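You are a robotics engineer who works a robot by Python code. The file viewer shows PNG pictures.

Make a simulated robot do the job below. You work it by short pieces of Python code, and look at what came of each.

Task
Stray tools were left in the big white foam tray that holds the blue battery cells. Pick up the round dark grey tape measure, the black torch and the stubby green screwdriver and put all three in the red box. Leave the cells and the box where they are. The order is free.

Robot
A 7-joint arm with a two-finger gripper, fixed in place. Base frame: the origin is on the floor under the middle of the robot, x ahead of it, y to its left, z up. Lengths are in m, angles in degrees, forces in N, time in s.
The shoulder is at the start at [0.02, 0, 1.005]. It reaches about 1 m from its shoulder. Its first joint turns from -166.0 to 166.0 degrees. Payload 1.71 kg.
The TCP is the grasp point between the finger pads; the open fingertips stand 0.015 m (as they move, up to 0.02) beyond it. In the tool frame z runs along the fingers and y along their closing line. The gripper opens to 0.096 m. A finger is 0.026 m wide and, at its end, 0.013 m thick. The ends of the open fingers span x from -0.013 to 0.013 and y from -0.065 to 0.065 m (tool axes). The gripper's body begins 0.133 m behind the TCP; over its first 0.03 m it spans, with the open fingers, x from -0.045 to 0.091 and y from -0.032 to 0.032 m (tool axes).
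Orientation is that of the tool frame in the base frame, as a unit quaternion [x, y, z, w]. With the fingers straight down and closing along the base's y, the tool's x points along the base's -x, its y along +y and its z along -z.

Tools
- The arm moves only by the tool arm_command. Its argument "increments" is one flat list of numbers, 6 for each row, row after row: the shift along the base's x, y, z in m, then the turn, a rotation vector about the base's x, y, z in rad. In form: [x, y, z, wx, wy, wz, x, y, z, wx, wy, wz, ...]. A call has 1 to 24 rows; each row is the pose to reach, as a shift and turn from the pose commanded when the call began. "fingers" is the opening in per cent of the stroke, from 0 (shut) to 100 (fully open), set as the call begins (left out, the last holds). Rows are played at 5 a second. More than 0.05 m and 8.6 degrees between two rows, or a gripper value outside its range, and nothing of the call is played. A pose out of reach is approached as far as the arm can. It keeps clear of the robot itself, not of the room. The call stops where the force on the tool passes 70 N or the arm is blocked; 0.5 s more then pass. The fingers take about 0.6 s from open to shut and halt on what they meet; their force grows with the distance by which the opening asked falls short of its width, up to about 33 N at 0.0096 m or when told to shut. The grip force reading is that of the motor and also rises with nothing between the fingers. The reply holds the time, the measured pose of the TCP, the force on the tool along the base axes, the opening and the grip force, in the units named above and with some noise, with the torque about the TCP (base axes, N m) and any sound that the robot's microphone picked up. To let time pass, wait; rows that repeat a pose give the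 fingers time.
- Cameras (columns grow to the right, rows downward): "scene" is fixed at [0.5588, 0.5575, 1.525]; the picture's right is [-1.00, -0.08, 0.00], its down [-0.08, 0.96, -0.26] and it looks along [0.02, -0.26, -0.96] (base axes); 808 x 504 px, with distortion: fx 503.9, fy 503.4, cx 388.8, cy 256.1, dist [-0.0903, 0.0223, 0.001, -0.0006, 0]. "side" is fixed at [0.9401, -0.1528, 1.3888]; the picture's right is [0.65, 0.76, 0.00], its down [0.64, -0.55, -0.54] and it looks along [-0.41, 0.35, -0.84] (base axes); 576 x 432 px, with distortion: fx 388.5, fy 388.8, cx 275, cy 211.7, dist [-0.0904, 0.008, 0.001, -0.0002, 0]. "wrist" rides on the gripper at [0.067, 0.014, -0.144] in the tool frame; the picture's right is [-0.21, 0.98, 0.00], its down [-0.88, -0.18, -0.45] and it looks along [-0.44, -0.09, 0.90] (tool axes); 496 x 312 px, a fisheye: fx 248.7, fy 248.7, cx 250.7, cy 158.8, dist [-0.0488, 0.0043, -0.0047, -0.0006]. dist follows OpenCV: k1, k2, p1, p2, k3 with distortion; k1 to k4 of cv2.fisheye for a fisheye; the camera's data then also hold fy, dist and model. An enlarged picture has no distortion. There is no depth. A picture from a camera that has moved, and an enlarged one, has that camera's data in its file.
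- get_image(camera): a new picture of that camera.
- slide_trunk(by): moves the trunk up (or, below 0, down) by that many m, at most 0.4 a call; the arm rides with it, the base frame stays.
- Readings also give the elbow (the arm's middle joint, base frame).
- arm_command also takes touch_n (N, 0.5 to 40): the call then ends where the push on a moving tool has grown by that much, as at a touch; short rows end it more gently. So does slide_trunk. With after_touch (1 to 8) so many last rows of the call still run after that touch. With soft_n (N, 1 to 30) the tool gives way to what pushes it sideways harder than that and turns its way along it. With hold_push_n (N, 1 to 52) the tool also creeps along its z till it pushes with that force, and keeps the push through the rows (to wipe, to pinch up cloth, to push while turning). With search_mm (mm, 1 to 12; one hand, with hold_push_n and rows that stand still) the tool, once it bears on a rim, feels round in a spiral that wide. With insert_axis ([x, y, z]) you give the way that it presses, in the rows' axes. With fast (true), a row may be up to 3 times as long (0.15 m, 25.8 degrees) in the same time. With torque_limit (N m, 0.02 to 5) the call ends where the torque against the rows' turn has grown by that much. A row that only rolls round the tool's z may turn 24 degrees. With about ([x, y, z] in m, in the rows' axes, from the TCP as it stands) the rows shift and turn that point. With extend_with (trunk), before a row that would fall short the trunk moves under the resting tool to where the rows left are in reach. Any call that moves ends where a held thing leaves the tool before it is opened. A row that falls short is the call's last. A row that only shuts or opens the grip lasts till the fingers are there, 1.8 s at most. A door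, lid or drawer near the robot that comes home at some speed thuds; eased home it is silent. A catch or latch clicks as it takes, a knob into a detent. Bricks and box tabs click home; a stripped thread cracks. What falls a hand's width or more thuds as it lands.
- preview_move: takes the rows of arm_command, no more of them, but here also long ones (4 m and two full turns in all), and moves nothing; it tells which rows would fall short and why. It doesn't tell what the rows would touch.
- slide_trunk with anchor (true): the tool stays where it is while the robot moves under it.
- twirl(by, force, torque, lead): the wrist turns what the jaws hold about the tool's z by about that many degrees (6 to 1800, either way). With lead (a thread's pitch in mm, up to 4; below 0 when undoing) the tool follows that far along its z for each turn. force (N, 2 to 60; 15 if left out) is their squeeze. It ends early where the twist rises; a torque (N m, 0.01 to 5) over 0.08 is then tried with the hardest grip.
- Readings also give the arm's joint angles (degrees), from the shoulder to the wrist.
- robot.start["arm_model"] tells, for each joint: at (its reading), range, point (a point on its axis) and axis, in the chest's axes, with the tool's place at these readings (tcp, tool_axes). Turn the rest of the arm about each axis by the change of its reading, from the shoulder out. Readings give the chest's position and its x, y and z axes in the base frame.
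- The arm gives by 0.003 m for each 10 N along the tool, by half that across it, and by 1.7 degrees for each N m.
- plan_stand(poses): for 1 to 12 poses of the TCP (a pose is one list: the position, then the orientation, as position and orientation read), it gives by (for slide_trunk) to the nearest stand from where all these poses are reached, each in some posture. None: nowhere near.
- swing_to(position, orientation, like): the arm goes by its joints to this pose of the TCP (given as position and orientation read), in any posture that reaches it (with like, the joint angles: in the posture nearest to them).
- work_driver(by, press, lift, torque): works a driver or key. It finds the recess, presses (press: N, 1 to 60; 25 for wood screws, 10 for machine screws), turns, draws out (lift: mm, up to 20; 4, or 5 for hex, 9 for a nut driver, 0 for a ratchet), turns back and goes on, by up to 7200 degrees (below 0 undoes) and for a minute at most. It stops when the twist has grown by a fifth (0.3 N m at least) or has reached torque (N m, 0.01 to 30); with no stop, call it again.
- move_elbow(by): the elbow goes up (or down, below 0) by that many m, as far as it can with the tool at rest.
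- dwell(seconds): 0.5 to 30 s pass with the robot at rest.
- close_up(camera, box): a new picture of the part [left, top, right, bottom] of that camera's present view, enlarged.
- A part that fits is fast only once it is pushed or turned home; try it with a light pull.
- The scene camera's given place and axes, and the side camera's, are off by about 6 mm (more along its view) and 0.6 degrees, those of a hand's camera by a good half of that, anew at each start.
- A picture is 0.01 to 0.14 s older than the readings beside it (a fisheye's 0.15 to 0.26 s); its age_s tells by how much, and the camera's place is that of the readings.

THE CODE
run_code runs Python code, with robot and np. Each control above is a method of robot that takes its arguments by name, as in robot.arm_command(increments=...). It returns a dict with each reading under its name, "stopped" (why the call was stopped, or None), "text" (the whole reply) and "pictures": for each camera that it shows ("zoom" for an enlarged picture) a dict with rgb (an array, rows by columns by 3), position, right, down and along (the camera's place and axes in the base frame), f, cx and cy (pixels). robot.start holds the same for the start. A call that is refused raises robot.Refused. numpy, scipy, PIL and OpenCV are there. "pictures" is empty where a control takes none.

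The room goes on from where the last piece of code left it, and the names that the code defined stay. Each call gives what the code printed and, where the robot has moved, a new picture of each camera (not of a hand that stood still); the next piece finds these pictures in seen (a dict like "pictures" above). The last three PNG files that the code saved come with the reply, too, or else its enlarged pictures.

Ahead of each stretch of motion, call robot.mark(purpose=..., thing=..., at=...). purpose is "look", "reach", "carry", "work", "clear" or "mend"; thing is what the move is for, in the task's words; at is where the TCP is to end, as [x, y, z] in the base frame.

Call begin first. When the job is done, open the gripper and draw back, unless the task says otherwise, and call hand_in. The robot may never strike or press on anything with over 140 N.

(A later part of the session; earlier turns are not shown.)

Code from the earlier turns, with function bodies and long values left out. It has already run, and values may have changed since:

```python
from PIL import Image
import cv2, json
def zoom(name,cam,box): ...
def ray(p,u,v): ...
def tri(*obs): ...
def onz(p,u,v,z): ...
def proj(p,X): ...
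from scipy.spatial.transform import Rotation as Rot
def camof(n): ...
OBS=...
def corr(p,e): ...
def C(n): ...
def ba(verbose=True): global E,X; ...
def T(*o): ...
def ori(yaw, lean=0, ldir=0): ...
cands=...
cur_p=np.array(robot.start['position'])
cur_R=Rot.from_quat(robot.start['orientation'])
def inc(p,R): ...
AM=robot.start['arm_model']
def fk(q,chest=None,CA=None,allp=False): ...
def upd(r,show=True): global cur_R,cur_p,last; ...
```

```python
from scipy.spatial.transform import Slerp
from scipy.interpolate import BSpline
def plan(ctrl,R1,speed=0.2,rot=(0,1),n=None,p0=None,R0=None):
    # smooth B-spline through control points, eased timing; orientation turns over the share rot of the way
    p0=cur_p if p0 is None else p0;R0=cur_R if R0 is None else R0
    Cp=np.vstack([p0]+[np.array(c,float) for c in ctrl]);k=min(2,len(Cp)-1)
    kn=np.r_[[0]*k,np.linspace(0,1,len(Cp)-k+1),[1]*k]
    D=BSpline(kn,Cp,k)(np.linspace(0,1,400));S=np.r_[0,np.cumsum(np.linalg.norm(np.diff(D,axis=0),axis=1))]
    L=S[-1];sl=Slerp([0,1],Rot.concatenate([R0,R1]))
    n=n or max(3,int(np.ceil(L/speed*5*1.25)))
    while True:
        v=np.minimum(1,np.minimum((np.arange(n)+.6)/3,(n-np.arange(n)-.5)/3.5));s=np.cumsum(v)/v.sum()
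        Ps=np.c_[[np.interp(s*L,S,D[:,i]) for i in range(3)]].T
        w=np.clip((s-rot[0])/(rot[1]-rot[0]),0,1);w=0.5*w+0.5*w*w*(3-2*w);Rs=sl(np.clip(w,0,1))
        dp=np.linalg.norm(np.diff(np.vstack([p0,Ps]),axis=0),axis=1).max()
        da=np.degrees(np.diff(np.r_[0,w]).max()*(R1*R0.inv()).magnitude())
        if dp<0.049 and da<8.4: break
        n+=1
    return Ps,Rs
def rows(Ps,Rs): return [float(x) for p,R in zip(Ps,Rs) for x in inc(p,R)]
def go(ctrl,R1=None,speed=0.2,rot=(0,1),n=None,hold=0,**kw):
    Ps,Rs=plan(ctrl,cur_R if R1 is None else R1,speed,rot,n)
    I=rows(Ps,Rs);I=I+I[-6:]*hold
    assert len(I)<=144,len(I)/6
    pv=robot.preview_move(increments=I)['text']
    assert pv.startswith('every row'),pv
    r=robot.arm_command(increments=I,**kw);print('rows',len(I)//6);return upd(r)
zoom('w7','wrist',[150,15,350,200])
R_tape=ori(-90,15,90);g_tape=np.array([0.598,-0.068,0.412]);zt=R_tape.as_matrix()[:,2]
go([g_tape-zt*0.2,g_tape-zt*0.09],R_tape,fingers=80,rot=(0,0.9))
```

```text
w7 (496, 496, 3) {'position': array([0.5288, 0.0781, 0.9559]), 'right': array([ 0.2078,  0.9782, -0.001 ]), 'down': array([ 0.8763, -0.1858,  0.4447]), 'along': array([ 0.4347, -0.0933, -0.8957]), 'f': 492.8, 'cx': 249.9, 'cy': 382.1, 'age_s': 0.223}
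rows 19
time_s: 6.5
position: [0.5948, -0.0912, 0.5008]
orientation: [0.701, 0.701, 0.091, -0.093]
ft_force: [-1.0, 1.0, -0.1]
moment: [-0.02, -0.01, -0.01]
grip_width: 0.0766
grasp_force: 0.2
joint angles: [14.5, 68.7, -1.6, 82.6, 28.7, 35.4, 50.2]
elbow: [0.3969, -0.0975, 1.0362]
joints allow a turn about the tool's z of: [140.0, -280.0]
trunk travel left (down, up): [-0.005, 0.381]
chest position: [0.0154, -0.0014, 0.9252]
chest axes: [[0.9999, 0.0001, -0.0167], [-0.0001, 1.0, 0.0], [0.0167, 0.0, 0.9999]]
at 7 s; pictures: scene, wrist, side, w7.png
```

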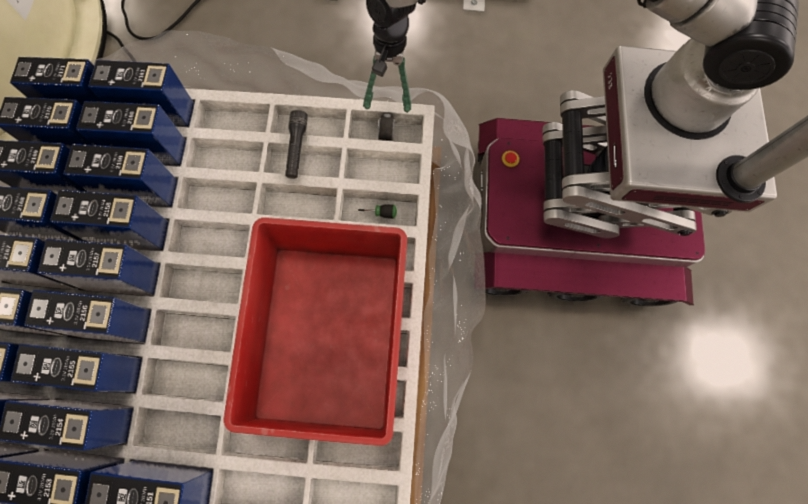

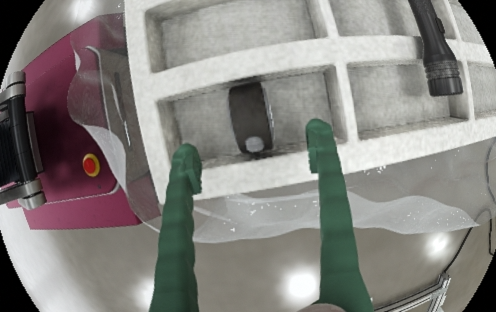

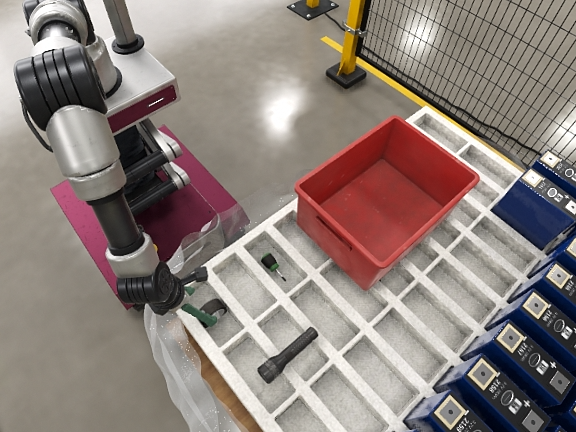

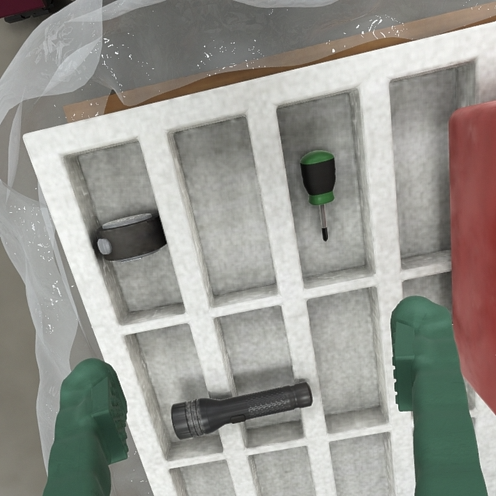

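```python
zoom('w8','wrist',[135,40,375,215]);zoom('w9','wrist',[320,0,490,150]);zoom('sc7','scene',[335,60,445,150])
for k in('T_corner','T_p1a','T_p1b','T_p1c','T_p1d','tape_btn','T_q1a','T_q1b','T_q1c','T_q2a','B_p1a','B_p1d'): print(k,proj(C('w8'),X[k]),proj(C('w9'),X[k]))
```

```text
w8 (496, 496, 3) {'position': array([ 0.6099, -0.0617,  0.6571]), 'right': array([ 0.9786, -0.1981, -0.0545]), 'down': array([-0.1831, -0.9612,  0.2061]), 'along': array([-0.0932, -0.1918, -0.977 ]), 'f': 418.3, 'cx': 236.8, 'cy': 318.0, 'age_s': 0.229}
w9 (496, 496, 3) {'position': array([ 0.6099, -0.0617,  0.6571]), 'right': array([ 0.9786, -0.1981, -0.0545]), 'down': array([-0.1831, -0.9612,  0.2061]), 'along': array([-0.0932, -0.1918, -0.977 ]), 'f': 235.3, 'cx': -8.7, 'cy': 504.4, 'age_s': 0.229}
sc7 (507, 808, 3) {'position': array([0.5588, 0.5575, 1.525 ]), 'right': array([-0.9967, -0.0806,  0.    ]), 'down': array([-0.0777,  0.9617, -0.2628]), 'along': array([ 0.0212, -0.2619, -0.9648]), 'f': 2750.2, 'cx': 396.8, 'cy': 1088.6, 'age_s': 0.028}
T_corner [ 79.4931 392.6426] [-97.1875 546.3876]
T_p1a [105.8287 338.0069] [-82.3733 515.6542]
T_p1b [ 70.9844 205.4989] [-101.9737  441.1164]
T_p1c [395.1758 137.7131] [ 80.3888 402.9859]
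T_p1d [411.9534 282.0082] [ 89.8264 484.1541]
tape_btn [247.6174 287.2404] [ -2.615  487.0973]
T_q1a [434.6113 278.3861] [102.5718 482.1166]
T_q1b [419.4501 132.6513] [ 94.0434 400.1386]
T_q1c [799.9039  51.56  ] [308.0543 354.5235]
T_q2a [412.9654  71.6808] [ 90.3957 365.8418]
B_p1a [130.7298 318.3101] [-68.3661 504.5744]
B_p1d [388.2849 268.8805] [ 76.5125 476.7695]
at 7 s; pictures: w8.png, w9.png, sc7.png
```

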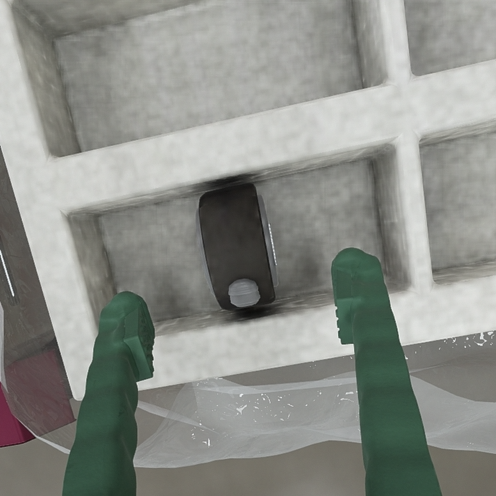

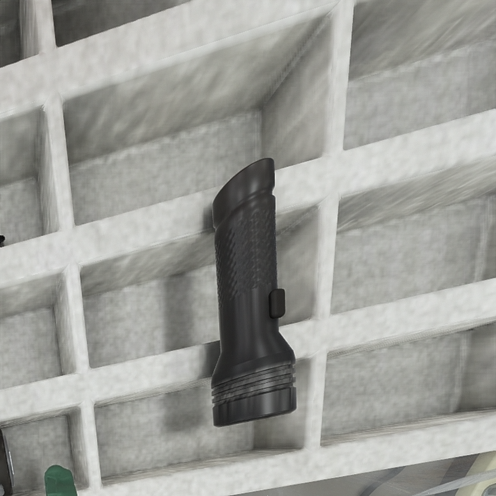

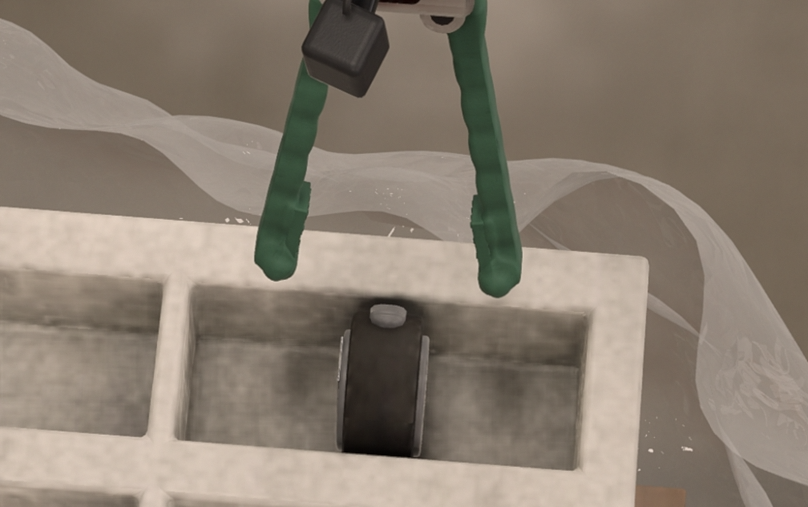

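```python
for k,o in {'T_corner':('w8',72,399),'T_p1b':('w8',63,212),'T_p1c':('w8',394,140),'T_p1d':('w8',409,289),'tape_btn':('w8',244,292),'T_q1a':('w8',432,284),'T_q1b':('w8',417,137),'T_q2a':('w8',412,76),'T_q1c':('w9',311,357),'T_q2b':('w9',79,266),'T_q2c':('w9',321,201),'T_q2d':('w9',313,318)}.items(): OBS[k].append(o)
for k,o in {'T_corner':('w7',22,134),'sd_tip':('w7',325,241),'tape_btn':('w7',104,246),'T_p3a':('w7',276,106),'T_p3b':('w7',358,88),'T_p3c':('w7',373,273),'T_p3d':('w7',303,288)}.items(): OBS[k].append(o)
OBS['T_p1b']=[o for o in OBS['T_p1b'] if o[0]!='si1']
OBS['switch']=[('sc6',350,228),('si6',323,212),('w6',210,321),('w9',279,302)]
ba()
for uv in[(197,235),(272,240),(228,186),(247,306)]: print('tape',onz(C('w8'),*uv,0.41))
print('finger mid in scene',proj(C('sc7'),cur_p+cur_R.as_matrix()[:,2]*0.017))
```

```text
cost 28.536224404973577 top 0.42710000872000503 0.004405071988471533 []
scene [-0.015   0.7797  0.2046] [ 0.003  -0.0006  0.0041]
side [-0.0294  0.3277 -0.1996] [-0.0045 -0.0014  0.0102]
wrist [-0.087  -0.0117 -0.1227] [-0.0007 -0.0006 -0.0027]
T_corner [ 0.4796 -0.1373  0.4276] [0.0012 0.0015 0.0045]
sd_tip [0.6469 0.1382 0.3879] [0.0014 0.0013 0.0049]
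sd_band [0.6315 0.1387 0.3909] [0.0014 0.0013 0.0049]
tape_btn [ 0.5944 -0.0913  0.4403] [0.0012 0.0012 0.0047]
T_p1a [ 0.5049 -0.107   0.4271] [0.0012 0.0013 0.0045]
T_p1b [ 0.5055 -0.0293  0.427 ] [0.0011 0.0013 0.0045]
T_p1c [ 0.6843 -0.0306  0.4269] [0.0014 0.0013 0.0045]
T_p1d [ 0.6837 -0.1078  0.4271] [0.0015 0.0014 0.0045]
T_p3a [0.5061 0.1051 0.4276] [0.0011 0.0012 0.0045]
T_p3b [0.5074 0.1822 0.4272] [0.0013 0.0013 0.0045]
T_p3c [0.6843 0.1807 0.4263] [0.0016 0.0014 0.0045]
T_p3d [0.6839 0.1041 0.4271] [0.0014 0.0013 0.0045]
T_q1a [ 0.6959 -0.1078  0.4273] [0.0015 0.0014 0.0045]
T_q1b [ 0.6964 -0.031   0.4268] [0.0014 0.0013 0.0045]
T_q2a [ 0.6966 -0.0018  0.4271] [0.0014 0.0013 0.0045]
T_q2b [0.6971 0.076  0.4269] [0.0015 0.0013 0.0044]
T_q2c [0.8754 0.0744 0.4273] [0.002  0.0018 0.0044]
T_q2d [ 0.875  -0.0023  0.4273] [0.002  0.0018 0.0044]
T_q1c [ 0.8751 -0.032   0.427 ] [0.0019 0.0018 0.0044]
B_p3b [0.5081 0.1818 0.3832] [0.0015 0.0016 0.006 ]
B_p3a [0.5075 0.1085 0.3853] [0.0012 0.0015 0.0056]
B_p1d [ 0.6824 -0.1032  0.3902] [0.0018 0.0028 0.0068]
B_p1a [ 0.5075 -0.1042  0.3849] [0.0014 0.0026 0.0067]
R_box1 [0.5406 0.2567 0.6095] [0.0019 0.0019 0.0049]
R_box2 [0.8186 0.2588 0.6063] [0.0023 0.0021 0.0048]
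R_box3 [0.8186 0.6358 0.6097] [0.0035 0.003  0.0051]
R_box4 [0.5397 0.6368 0.6068] [0.003  0.003  0.0052]
box_floor4 [0.551  0.6264 0.438 ] [0.0031 0.0031 0.0063]
switch [0.8098 0.0026 0.4653] [0.0017 0.0016 0.0044]
tape [ 0.5724 -0.0565  0.41  ]
tape [ 0.6151 -0.068   0.41  ]
tape [ 0.5959 -0.0331  0.41  ]
tape [ 0.5932 -0.1037  0.41  ]
finger mid in scene [387.2276 268.4592]
at 7 s; pictures: none, as the robot has not moved
```

```python
g_tape=np.array([0.594,-0.0685,0.418])
robot.mark(purpose='reach',thing='round dark grey tape measure',at=g_tape.tolist())
r=go([g_tape],R_tape,speed=0.08)
if r['stopped'] is None and np.linalg.norm(r['ft_force'])<4:
    upd(robot.arm_command(increments=[0]*6,fingers=0))
```

```text
rows 7
time_s: 8.4
position: [0.5959, -0.0679, 0.4175]
orientation: [0.701, 0.701, 0.091, -0.094]
ft_force: [0.0, 0.1, 0.8]
moment: [0.01, -0.01, 0.02]
grip_width: 0.0766
grasp_force: 0.1
joint angles: [13.2, 79.0, -0.2, 76.1, 29.8, 31.2, 50.1]
elbow: [0.4112, -0.0957, 0.9664]
joints allow a turn about the tool's z of: [140.0, -280.0]
trunk travel left (down, up): [-0.005, 0.381]
chest position: [0.0153, -0.0014, 0.9253]
chest axes: [[0.9999, 0.0, -0.0167], [0.0, 1.0, 0.0], [0.0167, 0.0, 0.9999]]
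time_s: 9.5
position: [0.5941, -0.0682, 0.4173]
orientation: [0.7, 0.702, 0.091, -0.092]
ft_force: [0.4, 0.0, -1.0]
mean force: [0.17, 0.12, 0.23]
moment: [-0.05, 0.01, -0.02]
grip_width: 0.0319
grasp_force: 33.0
joint angles: [13.3, 78.9, -0.1, 76.3, 29.8, 30.8, 49.9]
elbow: [0.4104, -0.0883, 0.9665]
joints allow a turn about the tool's z of: [140.0, -280.0]
trunk travel left (down, up): [-0.005, 0.381]
chest position: [0.0155, -0.0014, 0.9252]
chest axes: [[0.9999, 0.0, -0.0169], [0.0, 1.0, 0.0], [0.0169, 0.0, 0.9999]]
at 10 s; pictures: scene, wrist, side
```

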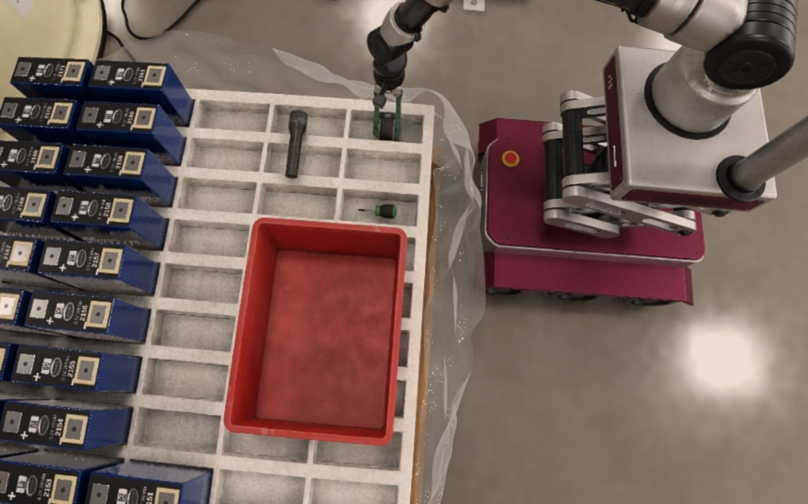

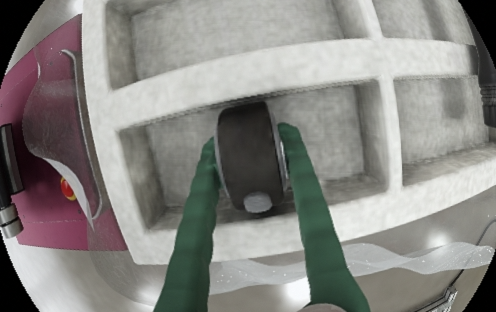

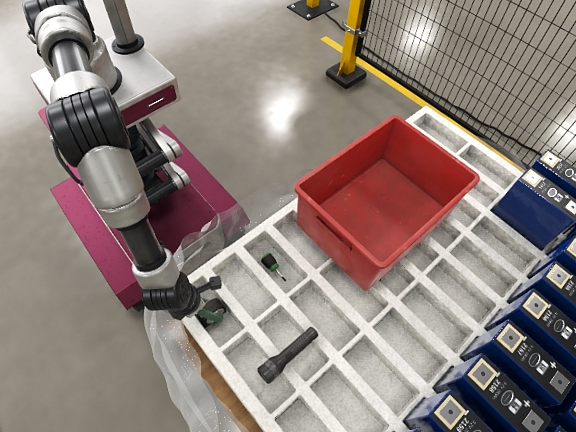

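```python
R_put=Rot.from_euler('z',-20,degrees=True)*R_tape
ctrl=[[0.594,-0.068,0.56],[0.60,0.10,0.725],[0.625,0.44,0.725],[0.625,0.44,0.495]]
Ps,Rs=plan(ctrl,R_put,n=24,rot=(0.2,0.8));print(len(Ps));print(Ps)
print(robot.preview_move(increments=rows([[0.625,0.44,0.455]],[R_put]))['text'])
robot.mark(purpose='carry',thing='round dark grey tape measure',at=[0.625,0.44,0.467])
r=go(ctrl,R_put,n=24,rot=(0.2,0.8))
```

```text
24
[[ 0.5941 -0.0681  0.4254]
 [ 0.5941 -0.0672  0.4471]
 [ 0.5942 -0.0633  0.482 ]
 [ 0.5945 -0.0547  0.5217]
 [ 0.595  -0.041   0.5599]
 [ 0.5957 -0.0219  0.5957]
 [ 0.5965  0.0024  0.6281]
 [ 0.5976  0.0315  0.6564]
 [ 0.5992  0.0648  0.6794]
 [ 0.6012  0.1013  0.6971]
 [ 0.6035  0.1397  0.7098]
 [ 0.6061  0.1794  0.7182]
 [ 0.6089  0.2196  0.723 ]
 [ 0.6118  0.26    0.7249]
 [ 0.6147  0.3004  0.723 ]
 [ 0.6176  0.3395  0.7127]
 [ 0.6202  0.3742  0.6921]
 [ 0.6222  0.4013  0.6621]
 [ 0.6235  0.4198  0.6261]
 [ 0.6244  0.4313  0.5872]
 [ 0.6248  0.4375  0.5471]
 [ 0.625   0.4395  0.5182]
 [ 0.625   0.44    0.5008]
 [ 0.625   0.44    0.495 ]]
every row is in reach
rows 24
time_s: 14.7
position: [0.6254, 0.4425, 0.4951]
orientation: [0.812, 0.568, 0.108, -0.073]
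ft_force: [-1.7, 0.8, -1.9]
moment: [-0.01, -0.03, -0.03]
grip_width: 0.0319
grasp_force: 32.9
joint angles: [-39.0, 82.3, -13.7, 49.4, 33.6, 39.3, 124.1]
elbow: [0.3405, 0.2486, 0.9433]
joints allow a turn about the tool's z of: [50.0, -330.0]
trunk travel left (down, up): [-0.005, 0.381]
chest position: [0.0155, -0.0013, 0.9252]
chest axes: [[0.9999, 0.0, -0.0169], [0.0, 1.0, -0.0002], [0.0169, 0.0002, 0.9999]]
at 15 s; pictures: scene, wrist, side
```

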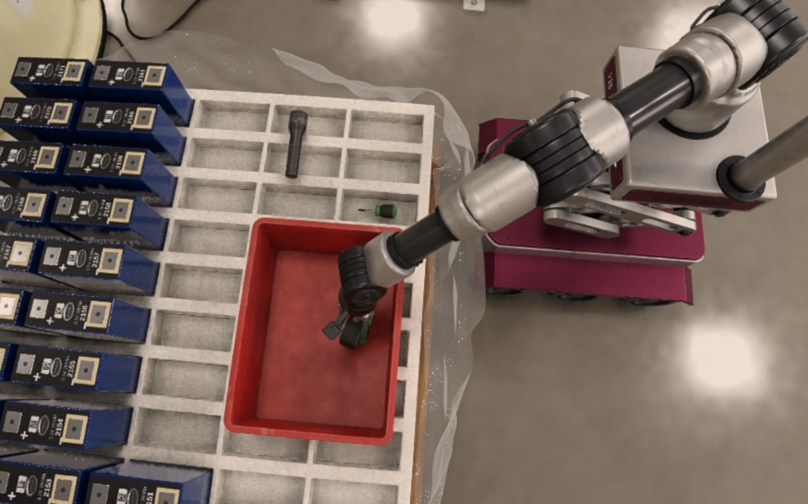

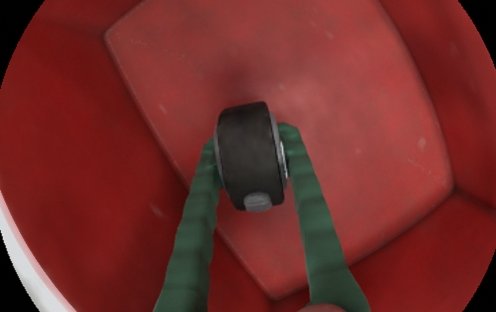

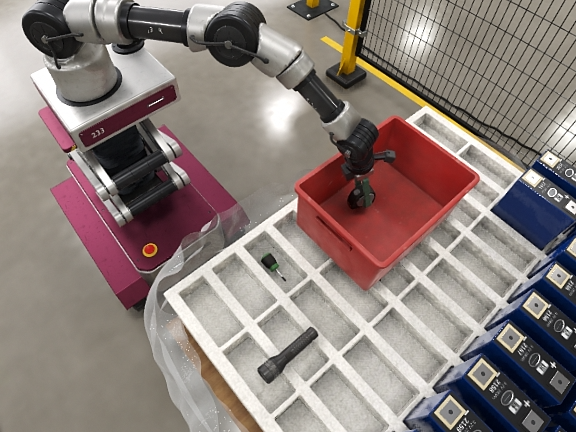

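```python
def down(d,step=0.004,touch=3,dirv=(0,0,-1)):
    n=int(np.ceil(d/step));I=[]
    for i in range(1,n+1): I+=list(np.array(dirv,float)*d*i/n)+[0,0,0]
    return upd(robot.arm_command(increments=[float(x) for x in I],touch_n=touch))
r=down(0.044);print(r['stopped'])
```

```text
time_s: 16.9
position: [0.6258, 0.441, 0.4718]
orientation: [0.813, 0.568, 0.107, -0.073]
ft_force: [0.3, 0.2, -2.2]
moment: [-0.06, 0.0, 0.03]
grip_width: 0.0319
grasp_force: 32.8
joint angles: [-38.7, 85.7, -13.7, 46.0, 33.6, 39.1, 124.6]
elbow: [0.3425, 0.2452, 0.9165]
joints allow a turn about the tool's z of: [50.0, -330.0]
trunk travel left (down, up): [-0.005, 0.381]
chest position: [0.0155, -0.0013, 0.9252]
chest axes: [[0.9999, 0.0, -0.0168], [0.0, 1.0, -0.0001], [0.0168, 0.0001, 0.9999]]
stopped in row 8: the force on the tool changed by as much as was asked; the commanded pose now lies on the row's line, as far along as the tool got
stopped in row 8: the force on the tool changed by as much as was asked; the commanded pose now lies on the row's line, as far along as the tool got
at 17 s; pictures: scene, wrist, side
```

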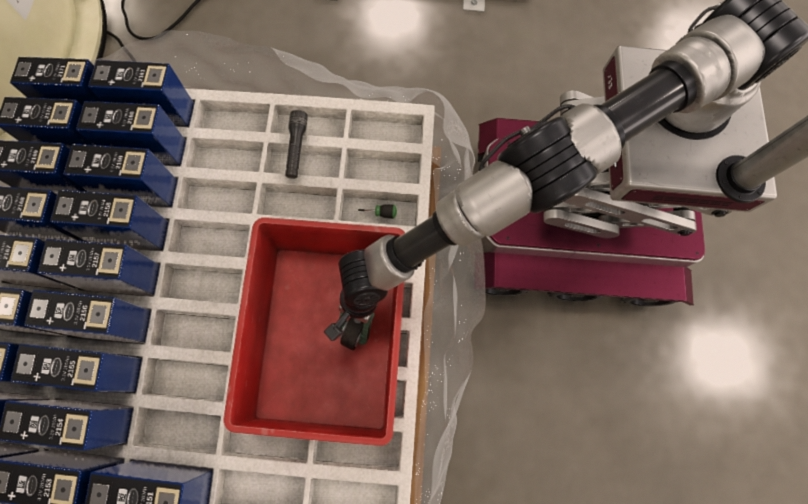

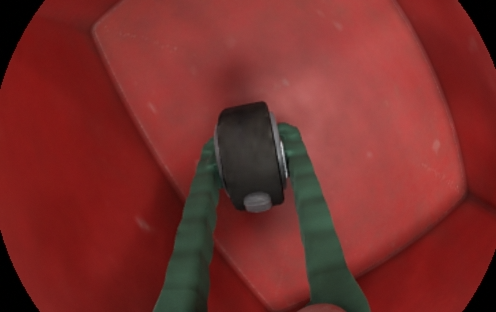

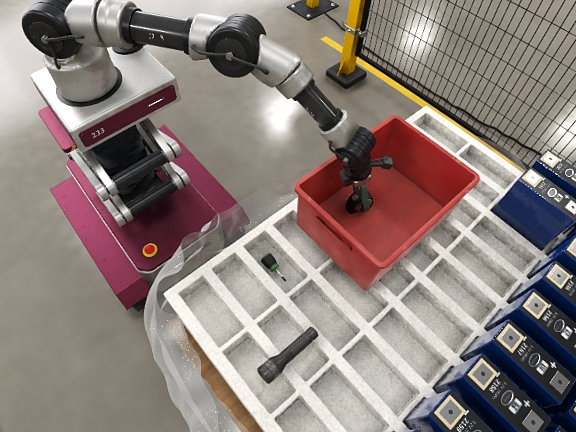

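```python
print('torch head',T(('sc6',385,108),('si6',240,280),('w6',123,323)),'tail',T(('sc6',349,420),('si6',411,128),('w6',316,282)))
R_t=ori(-90,20,0);ztt=R_t.as_matrix()[:,2]
axis_t=np.array([0.8045,0.031,0.445]);g_t=axis_t-ztt*0.005
robot.mark(purpose='clear',thing='round dark grey tape measure',at=cur_p.tolist())
upd(robot.arm_command(increments=[0]*6,fingers=62))
robot.mark(purpose='reach',thing='black torch',at=g_t.tolist())
ctrl=[[0.62,0.42,0.69],[0.725,0.10,0.70],g_t-ztt*0.08]
Ps,Rs=plan(ctrl,R_t,rot=(0.2,0.9));print(Ps)
r=go(ctrl,R_t,rot=(0.2,0.9))
```

```text
torch head (array([ 0.804 , -0.0599,  0.4574]), [0.0011, 0.0026, 0.002]) tail (array([0.8046, 0.0822, 0.4439]), [0.0003, 0.0005, 0.0007])
time_s: 18.1
position: [0.6257, 0.4397, 0.4673]
orientation: [0.812, 0.569, 0.104, -0.073]
ft_force: [1.2, 0.1, -0.9]
mean force: [0.11, 0.06, -0.34]
moment: [0.02, 0.03, 0.02]
grip_width: 0.0602
grasp_force: 0.1
joint angles: [-38.6, 86.2, -13.8, 45.1, 33.5, 39.7, 124.8]
elbow: [0.3409, 0.2468, 0.9149]
joints allow a turn about the tool's z of: [50.0, -330.0]
trunk travel left (down, up): [-0.005, 0.381]
chest position: [0.0155, -0.0013, 0.9252]
chest axes: [[0.9999, 0.0, -0.0168], [0.0, 1.0, -0.0001], [0.0168, 0.0001, 0.9999]]
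[[0.6255 0.439  0.4746]
 [0.6252 0.4367 0.4939]
 [0.6252 0.4315 0.525 ]
 [0.6263 0.4226 0.5603]
 [0.6286 0.4097 0.5943]
 [0.6327 0.392  0.6259]
 [0.6389 0.3688 0.6532]
 [0.6472 0.3403 0.6742]
 [0.6571 0.308  0.6877]
 [0.668  0.2738 0.6941]
 [0.6794 0.2393 0.6949]
 [0.6914 0.2051 0.6909]
 [0.7039 0.1721 0.6818]
 [0.7164 0.1412 0.6672]
 [0.7288 0.1132 0.6474]
 [0.7408 0.0886 0.6233]
 [0.7521 0.0675 0.5959]
 [0.7628 0.0497 0.5659]
 [0.7699 0.0388 0.5434]
 [0.7741 0.0329 0.5295]
 [0.7754 0.031  0.5249]]
rows 21
time_s: 22.8
position: [0.7748, 0.0336, 0.5269]
orientation: [0.697, 0.696, 0.127, 0.12]
ft_force: [-0.1, -0.1, -0.6]
moment: [0.0, -0.04, 0.0]
grip_width: 0.0602
grasp_force: 0.2
joint angles: [-8.0, 74.3, -10.9, 63.4, 22.5, 22.9, 77.8]
elbow: [0.4156, 0.0471, 0.9996]
joints allow a turn about the tool's z of: [110.0, -300.0]
trunk travel left (down, up): [-0.005, 0.381]
chest position: [0.0154, -0.0014, 0.9253]
chest axes: [[0.9999, 0.0, -0.0168], [0.0, 1.0, 0.0], [0.0168, 0.0, 0.9999]]
at 23 s; pictures: scene, wrist, side
```

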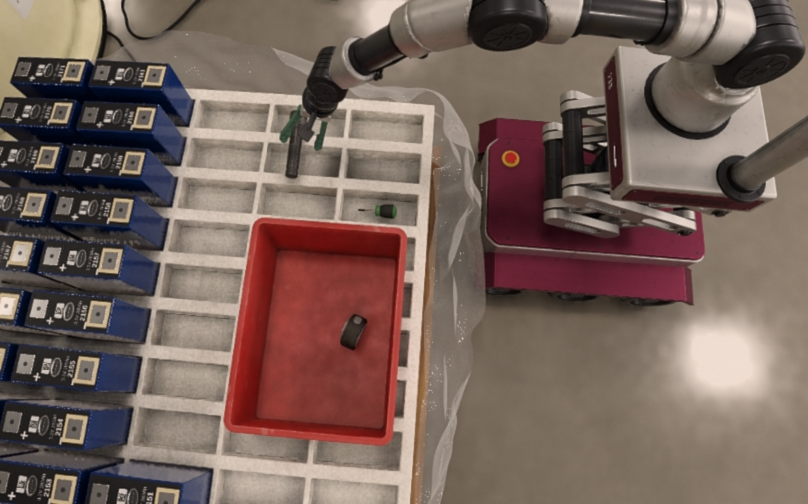

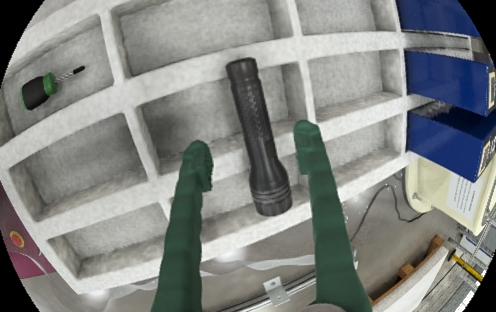

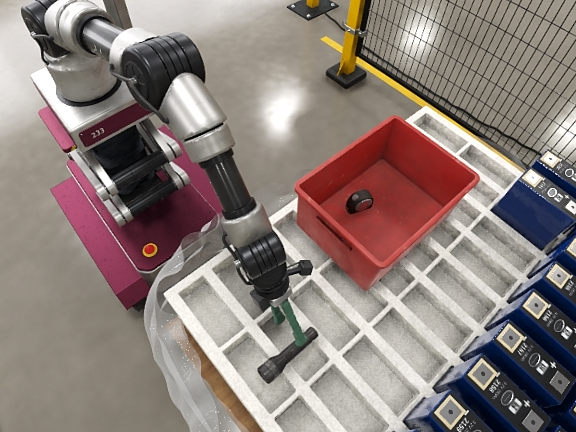

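```python
p=zoom('w10','wrist',[110,25,340,225]);zoom('w11','wrist',[5,10,135,150])
im=p['rgb'].copy()
for k in X:
    uv=proj(C('w10'),X[k])
    if 0<uv[0]<496 and 0<uv[1]<496: print(k,uv);cv2.circle(im,tuple(int(round(a)) for a in uv),2,(255,0,0),-1)
for y in(-0.06,0.018,0.031,0.044,0.08):
    uv=proj(C('w10'),[0.8045,y,0.445]);cv2.circle(im,tuple(int(round(a)) for a in uv),2,(255,255,0),-1)
Image.fromarray(im).resize((992,992),Image.LANCZOS).save('w10.png')
```

```text
w10 (496, 496, 3) {'position': array([0.7388, 0.1   , 0.6668]), 'right': array([ 0.9188, -0.21  ,  0.334 ]), 'down': array([-0.3264, -0.8802,  0.3444]), 'along': array([ 0.2217, -0.4255, -0.8774]), 'f': 418.1, 'cx': 315.5, 'cy': 331.9, 'age_s': 0.244}
w11 (496, 496, 3) {'position': array([0.7388, 0.1   , 0.6668]), 'right': array([ 0.9188, -0.21  ,  0.334 ]), 'down': array([-0.3264, -0.8802,  0.3444]), 'along': array([ 0.2217, -0.4255, -0.8774]), 'f': 235.5, 'cx': 505.0, 'cy': 505.0, 'age_s': 0.244}
T_p1c [149.1709 413.3917]
T_p3d [ 41.2809 188.5398]
T_q1a [207.7212 495.7547]
T_q1b [169.0527 406.6358]
T_q2a [151.6475 367.1547]
T_q2b [ 95.6217 238.4814]
T_q2c [400.8984 160.1465]
T_q2d [413.9286 278.5377]
T_q1c [418.2468 317.1102]
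B_p1d [183.2445 465.1932]
switch [349.2277 320.3624]
at 23 s; pictures: w11.png, w10.png
```

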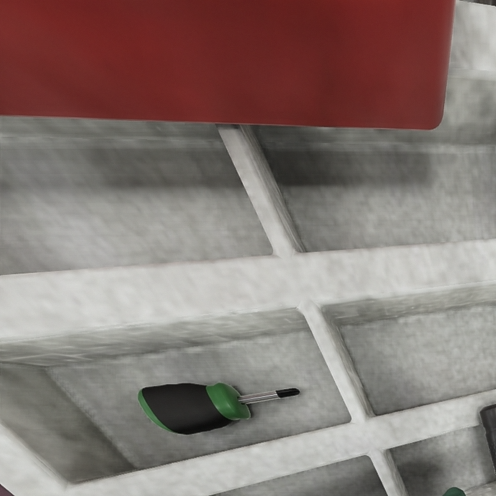

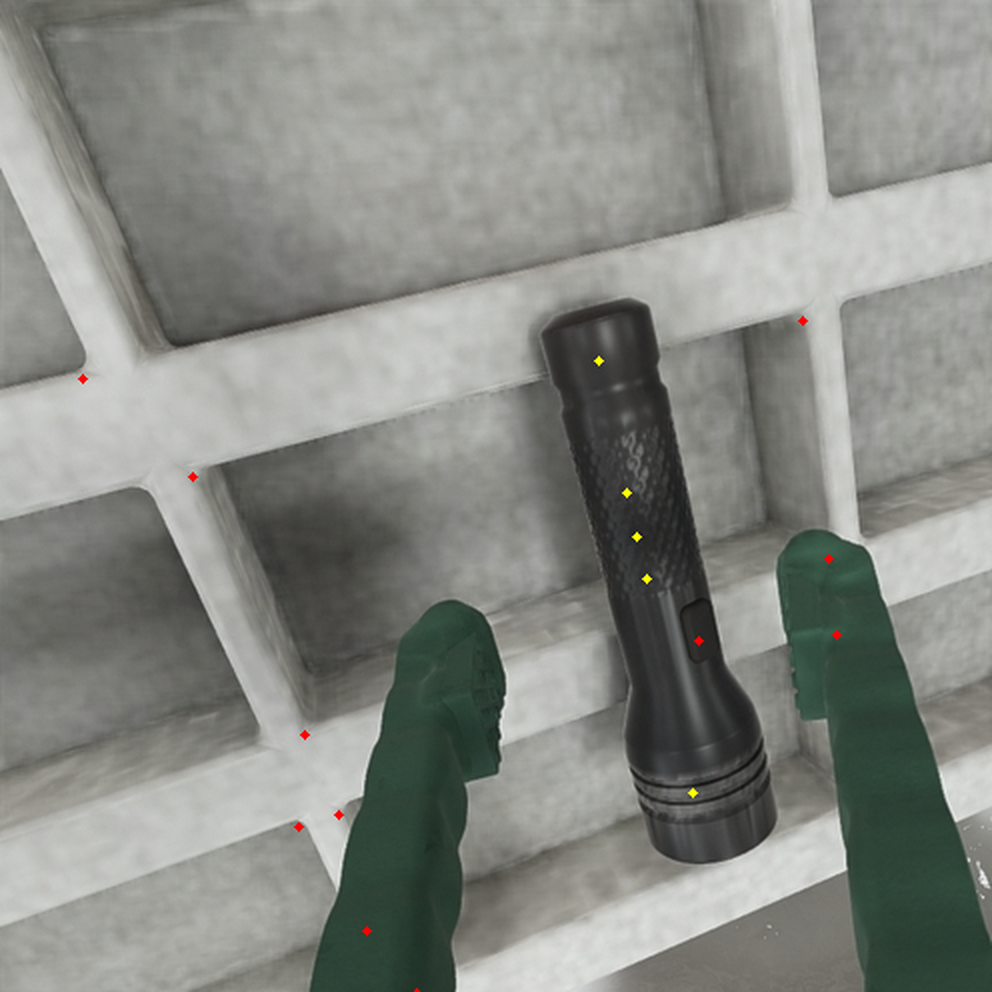

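```python
for k,o in {'T_p3d':('w10',44,185),'T_q2b':('w10',98,234),'T_q2c':('w10',403,155),'T_q2a':('w10',154,364),'switch':('w10',349.5,315),'T_p1c':('w10',151,411)}.items(): OBS[k].append(o)
for k,o in {'sd_tip':('w11',299,391),'T_p3c':('w11',299,304),'T_p3d':('w11',353,421),'T_p3a':('w11',67,489)}.items(): OBS[k].append(o)
ba(False)
for k in('switch','T_p3a','T_p3b','T_p3c','T_p3d','B_p3b','B_p3a','sd_tip','R_box1','R_box2'): print(k,X[k])
print('tail',T(('sc6',349,420),('si6',411,128),('w6',316,282),('w10',300,172)))
for uv in[(292,250),(343,250)]: print(onz(C('w10'),*uv,0.445))
for pos in([0.70,0.385,0.445],[0.715,0.385,0.445],[0.72,0.395,0.445]):
  for lean in(12,15,18,20):
    print(pos,lean,robot.preview_move(increments=rows([pos],[ori(-70,lean,20)]))['text'][:110])
```

```text
cost 38.410397193471326 top 0.42790532057355785 0.002684655045518074 [('T_p3c', 'w11', array([-0.0003,  0.0037]))]
scene [-0.0253  0.7469 -0.0758] [ 0.0042  0.0005 -0.0014]
side [-0.0355  0.2088 -0.4395] [-0.002 -0.003  0.006]
wrist [-0.1865  0.1894 -0.3532] [-0.001  -0.0006 -0.0048]
switch [0.8113 0.0044 0.4659]
T_p3a [0.5058 0.1055 0.429 ]
T_p3b [0.5069 0.1829 0.4279]
T_p3c [0.6844 0.1829 0.4275]
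T_p3d [0.6846 0.1054 0.4277]
B_p3b [0.5078 0.1824 0.3842]
B_p3a [0.5073 0.109  0.3857]
sd_tip [0.6471 0.1396 0.3885]
R_box1 [0.5398 0.2579 0.6109]
R_box2 [0.8189 0.2614 0.6076]
tail (array([0.8057, 0.0841, 0.4446]), [0.0004, 0.0005, 0.0008, 0.0004])
[0.792  0.0454 0.445 ]
[0.8219 0.0368 0.445 ]
[0.7, 0.385, 0.445] 12 would fall short: row 1 (row 1: the arm is stretched; short by 0.043 m and 3.0 degrees; no clear posture reach
[0.7, 0.385, 0.445] 15 would fall short: row 1 (row 1: the arm is stretched; short by 0.014 m and 1.0 degrees; no clear posture reach
[0.7, 0.385, 0.445] 18 every row is in reach
[0.7, 0.385, 0.445] 20 every row is in reach
[0.715, 0.385, 0.445] 12 would fall short: row 1 (row 1: the arm is stretched; short by 0.07 m and 4.0 degrees; no clear posture reache
[0.715, 0.385, 0.445] 15 would fall short: row 1 (row 1: the arm is stretched; short by 0.045 m and 3.0 degrees; no clear posture reach
[0.715, 0.385, 0.445] 18 would fall short: row 1 (row 1: the arm is stretched; short by 0.02 m and 1.0 degrees; no clear posture reache
[0.715, 0.385, 0.445] 20 every row is in reach
[0.72, 0.395, 0.445] 12 would fall short: row 1 (row 1: the arm is stretched; short by 0.09 m and 6.0 degrees; no clear posture reache
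[0.72, 0.395, 0.445] 15 would fall short: row 1 (row 1: the arm is stretched; short by 0.067 m and 4.0 degrees; no clear posture reach
[0.72, 0.395, 0.445] 18 would fall short: row 1 (row 1: the arm is stretched; short by 0.042 m and 2.0 degrees; no clear posture reach
[0.72, 0.395, 0.445] 20 would fall short: row 1 (row 1: the arm is stretched; short by 0.023 m and 1.0 degrees; no clear posture reach
at 23 s; pictures: scene, wrist, side
```

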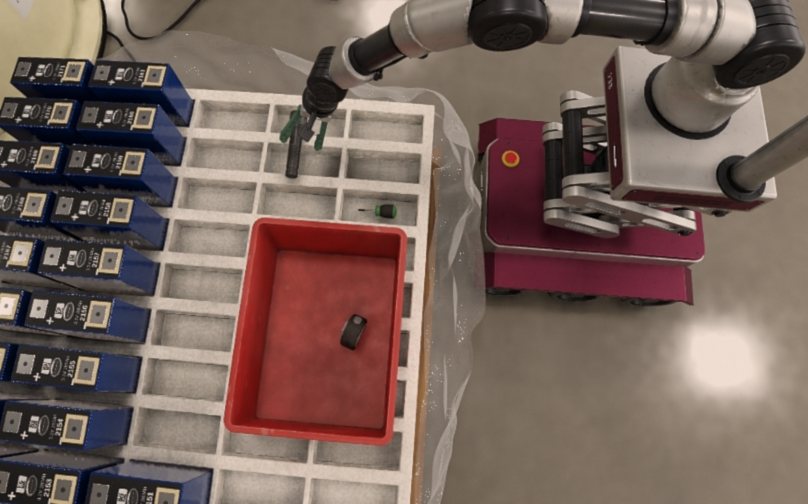

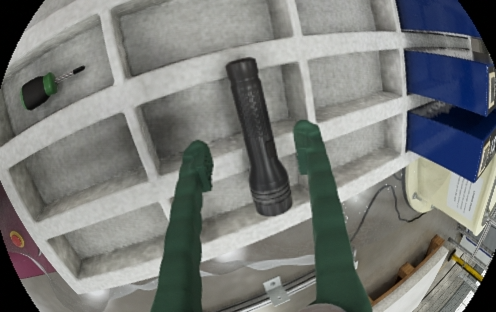

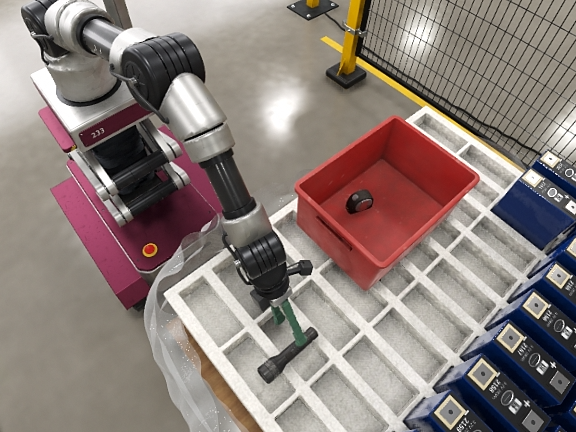

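```python
axis_t=np.array([0.806,0.036,0.445]);g_t=axis_t-ztt*0.004
robot.mark(purpose='reach',thing='black torch',at=g_t.tolist())
r=go([g_t],R_t,speed=0.08)
print('err',cur_p-g_t)
if r['stopped'] is None and np.linalg.norm(r['ft_force'])<4 and np.linalg.norm(cur_p-g_t)<0.005:
    upd(robot.arm_command(increments=[0]*6,fingers=0))
zoom('w12','wrist',[160,40,340,270])
```

```text
rows 7
time_s: 24.4
position: [0.8057, 0.0344, 0.4484]
orientation: [0.697, 0.696, 0.122, 0.12]
ft_force: [-0.4, 0.1, -0.1]
moment: [-0.02, 0.01, -0.02]
grip_width: 0.0602
grasp_force: 0.0
joint angles: [-7.5, 90.6, -14.7, 39.6, 22.0, 30.8, 83.2]
elbow: [0.4203, 0.0441, 0.8841]
joints allow a turn about the tool's z of: [90.0, -280.0]
trunk travel left (down, up): [-0.005, 0.381]
chest position: [0.0155, -0.0014, 0.9252]
chest axes: [[0.9999, 0.0, -0.0169], [0.0, 1.0, 0.0], [0.0169, 0.0, 0.9999]]
err [ 0.0011 -0.0016 -0.0004]
time_s: 25.2
position: [0.8054, 0.0353, 0.4483]
orientation: [0.696, 0.697, 0.122, 0.123]
ft_force: [0.7, 2.6, 1.0]
mean force: [0.28, 0.25, 0.53]
moment: [-0.06, -0.01, 0.04]
grip_width: 0.0258
grasp_force: 32.4
joint angles: [-7.7, 90.4, -14.7, 40.0, 22.0, 30.2, 83.1]
elbow: [0.423, 0.0434, 0.8846]
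joints allow a turn about the tool's z of: [90.0, -280.0]
trunk travel left (down, up): [-0.005, 0.381]
chest position: [0.0154, -0.0014, 0.9253]
chest axes: [[0.9999, 0.0, -0.0167], [0.0, 1.0, 0.0], [0.0167, 0.0, 0.9999]]
w12 (496, 496, 3) {'position': array([0.7682, 0.1036, 0.589 ]), 'right': array([ 0.9195, -0.2034,  0.3365]), 'down': array([-0.3241, -0.8766,  0.3556]), 'along': array([ 0.2226, -0.436 , -0.872 ]), 'f': 462.3, 'cx': 249.5, 'cy': 257.7, 'age_s': 0.217}
at 25 s; pictures: scene, wrist, side, w12.png
```

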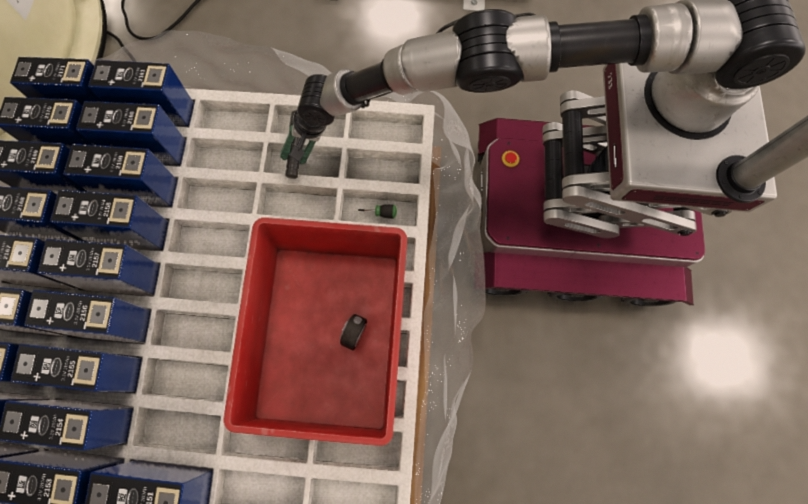

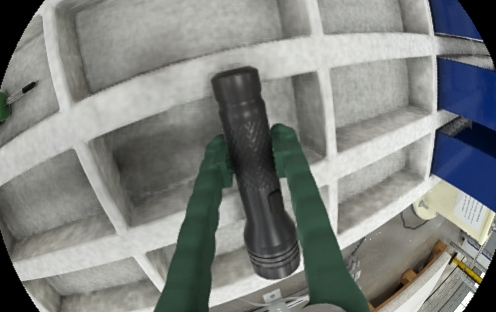

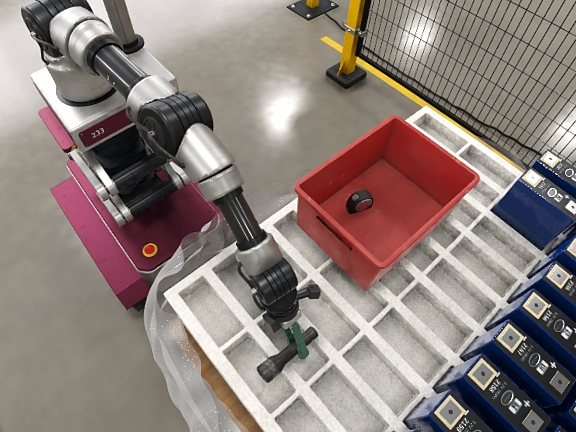

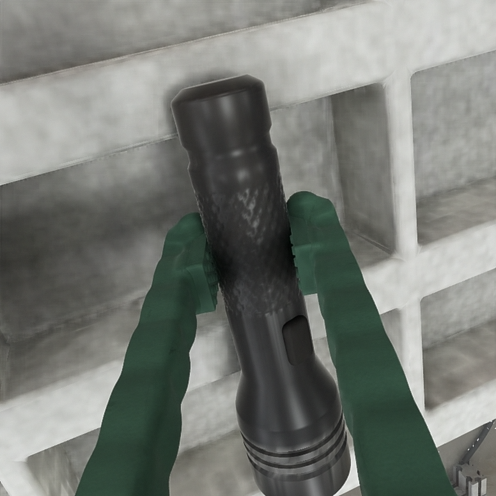

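```python
R_tp=ori(-63,20,27)
ctrl=[[0.795,0.035,0.60],[0.76,0.16,0.71],[0.705,0.405,0.71],[0.705,0.405,0.63],[0.71,0.398,0.485]]
Ps,Rs=plan(ctrl,R_tp,n=24,rot=(0.15,0.7))
ok=True
for p,R in zip(Ps,Rs):
    ax=R.as_matrix()[:,0];h=p-ax*0.108;t=p+ax*0.058
    cross=h[1]-0.012<0.28 and t[1]+0.01>0.235
    print(p,h[:2],t[:2],'OVER RIM' if cross else '')
    if cross and p[2]<0.66: ok=False
pv=robot.preview_move(increments=rows([[0.71,0.398,0.447]],[R_tp]))['text'];print(pv,ok)
if ok and pv.startswith('every'):
    robot.mark(purpose='carry',thing='black torch',at=[0.71,0.398,0.458])
    r=go(ctrl,R_tp,n=24,rot=(0.15,0.7))
```

```text
[0.8049 0.0353 0.4555] [ 0.805  -0.0727] [0.8048 0.0933] 
[0.8035 0.0357 0.4747] [ 0.8036 -0.0723] [0.8034 0.0937] 
[0.8009 0.0378 0.5057] [ 0.801  -0.0702] [0.8008 0.0958] 
[0.7974 0.0425 0.5413] [ 0.7975 -0.0655] [0.7973 0.1005] 
[0.7932 0.0508 0.5761] [ 0.7945 -0.0572] [0.7925 0.1088] 
[0.7881 0.0637 0.6094] [ 0.7926 -0.0442] [0.7856 0.1216] 
[0.7819 0.0826 0.6394] [ 0.7904 -0.0251] [0.7772 0.1404] 
[0.7746 0.1081 0.6636] [0.7879 0.0009] [0.7674 0.1657] 
[0.7667 0.1381 0.6819] [0.7851 0.0317] [0.7568 0.1953] 
[0.7585 0.1707 0.6949] [0.7823 0.0654] [0.7458 0.2273] OVER RIM
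[0.7504 0.2048 0.7034] [0.7795 0.1008] [0.7347 0.2606] OVER RIM
[0.7423 0.2396 0.7081] [0.7765 0.1372] [0.7239 0.2946] OVER RIM
[0.7343 0.2747 0.7099] [0.7732 0.174 ] [0.7133 0.3288] OVER RIM
[0.7264 0.3099 0.7094] [0.7695 0.2108] [0.7032 0.363 ] OVER RIM
[0.7185 0.3449 0.7064] [0.765  0.2474] [0.6935 0.3973] OVER RIM
[0.7108 0.3791 0.6983] [0.7598 0.2829] [0.6845 0.4308] OVER RIM
[0.7051 0.4044 0.6754] [0.7542 0.3082] [0.6788 0.4561] 
[0.7054 0.4045 0.6393] [0.7544 0.3082] [0.6791 0.4561] 
[0.7063 0.4032 0.6033] [0.7553 0.307 ] [0.6799 0.4549] 
[0.7073 0.4018 0.5673] [0.7563 0.3055] [0.681  0.4535] 
[0.7084 0.4002 0.5313] [0.7575 0.304 ] [0.6821 0.4519] 
[0.7093 0.399  0.5056] [0.7583 0.3028] [0.683  0.4507] 
[0.7098 0.3982 0.4901] [0.7589 0.302 ] [0.6835 0.4499] 
[0.71  0.398 0.485] [0.759  0.3018] [0.6837 0.4497] 
every row is in reach True
rows 24
time_s: 27.2
position: [0.7835, 0.076, 0.6294]
orientation: [0.675, 0.718, 0.126, 0.118]
ft_force: [0.0, -0.4, 0.1]
moment: [-0.01, 0.0, 0.0]
grip_width: 0.0
grasp_force: 25.6
joint angles: [-13.0, 65.0, -14.1, 64.8, 20.9, 31.5, 79.6]
elbow: [0.3914, 0.0761, 1.0618]
joints allow a turn about the tool's z of: [110.0, -300.0]
trunk travel left (down, up): [-0.005, 0.381]
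chest position: [0.0153, -0.0014, 0.9252]
chest axes: [[0.9999, 0.0, -0.0167], [0.0, 1.0, 0.0001], [0.0167, -0.0001, 0.9999]]
stopped in row 7: the held thing left the tool; the commanded pose is now the measured one
at 27 s; pictures: scene, wrist, side
```

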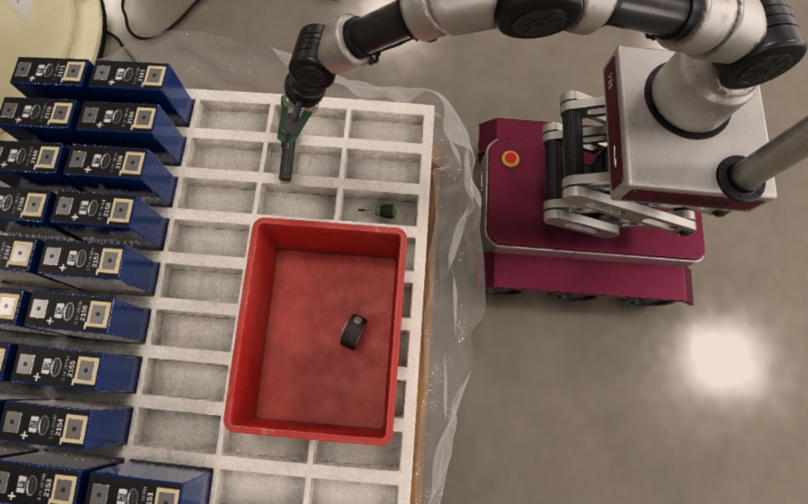

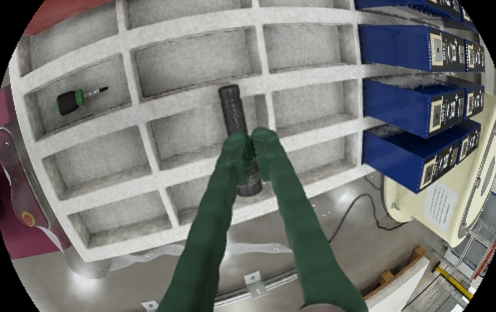

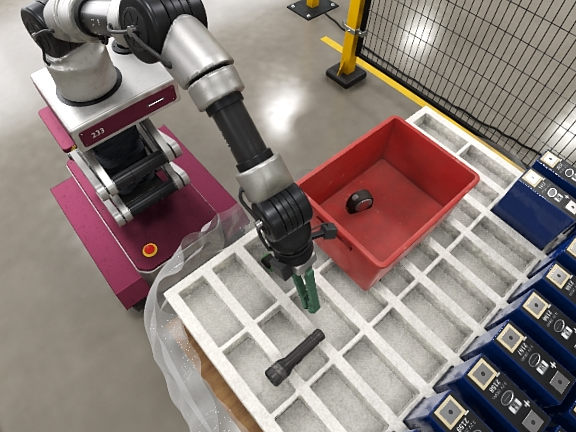

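```python
zoom('sc8','scene',[245,95,345,190]);zoom('si8','side',[240,270,370,400]);zoom('w13','wrist',[180,70,310,210])
```

```text
sc8 (507, 808, 3) {'position': array([0.5588, 0.5575, 1.525 ]), 'right': array([-0.9967, -0.0806,  0.    ]), 'down': array([-0.0777,  0.9617, -0.2628]), 'along': array([ 0.0212, -0.2619, -0.9648]), 'f': 2610.3, 'cx': 896.2, 'cy': 850.0, 'age_s': 0.051}
si8 (435, 576, 3) {'position': array([ 0.9401, -0.1528,  1.3888]), 'right': array([0.6476, 0.762 , 0.    ]), 'down': array([ 0.6434, -0.5468, -0.5358]), 'along': array([-0.4082,  0.347 , -0.8444]), 'f': 1255.0, 'cx': 188.0, 'cy': -188.8, 'age_s': 0.044}
w13 (496, 496, 3) {'position': array([0.7449, 0.1421, 0.7701]), 'right': array([ 0.9319, -0.1477,  0.3314]), 'down': array([-0.2685, -0.8951,  0.356 ]), 'along': array([ 0.244 , -0.4208, -0.8737]), 'f': 820.3, 'cx': 269.4, 'cy': 318.6, 'age_s': 0.219}
at 27 s; pictures: sc8.png, si8.png, w13.png
```

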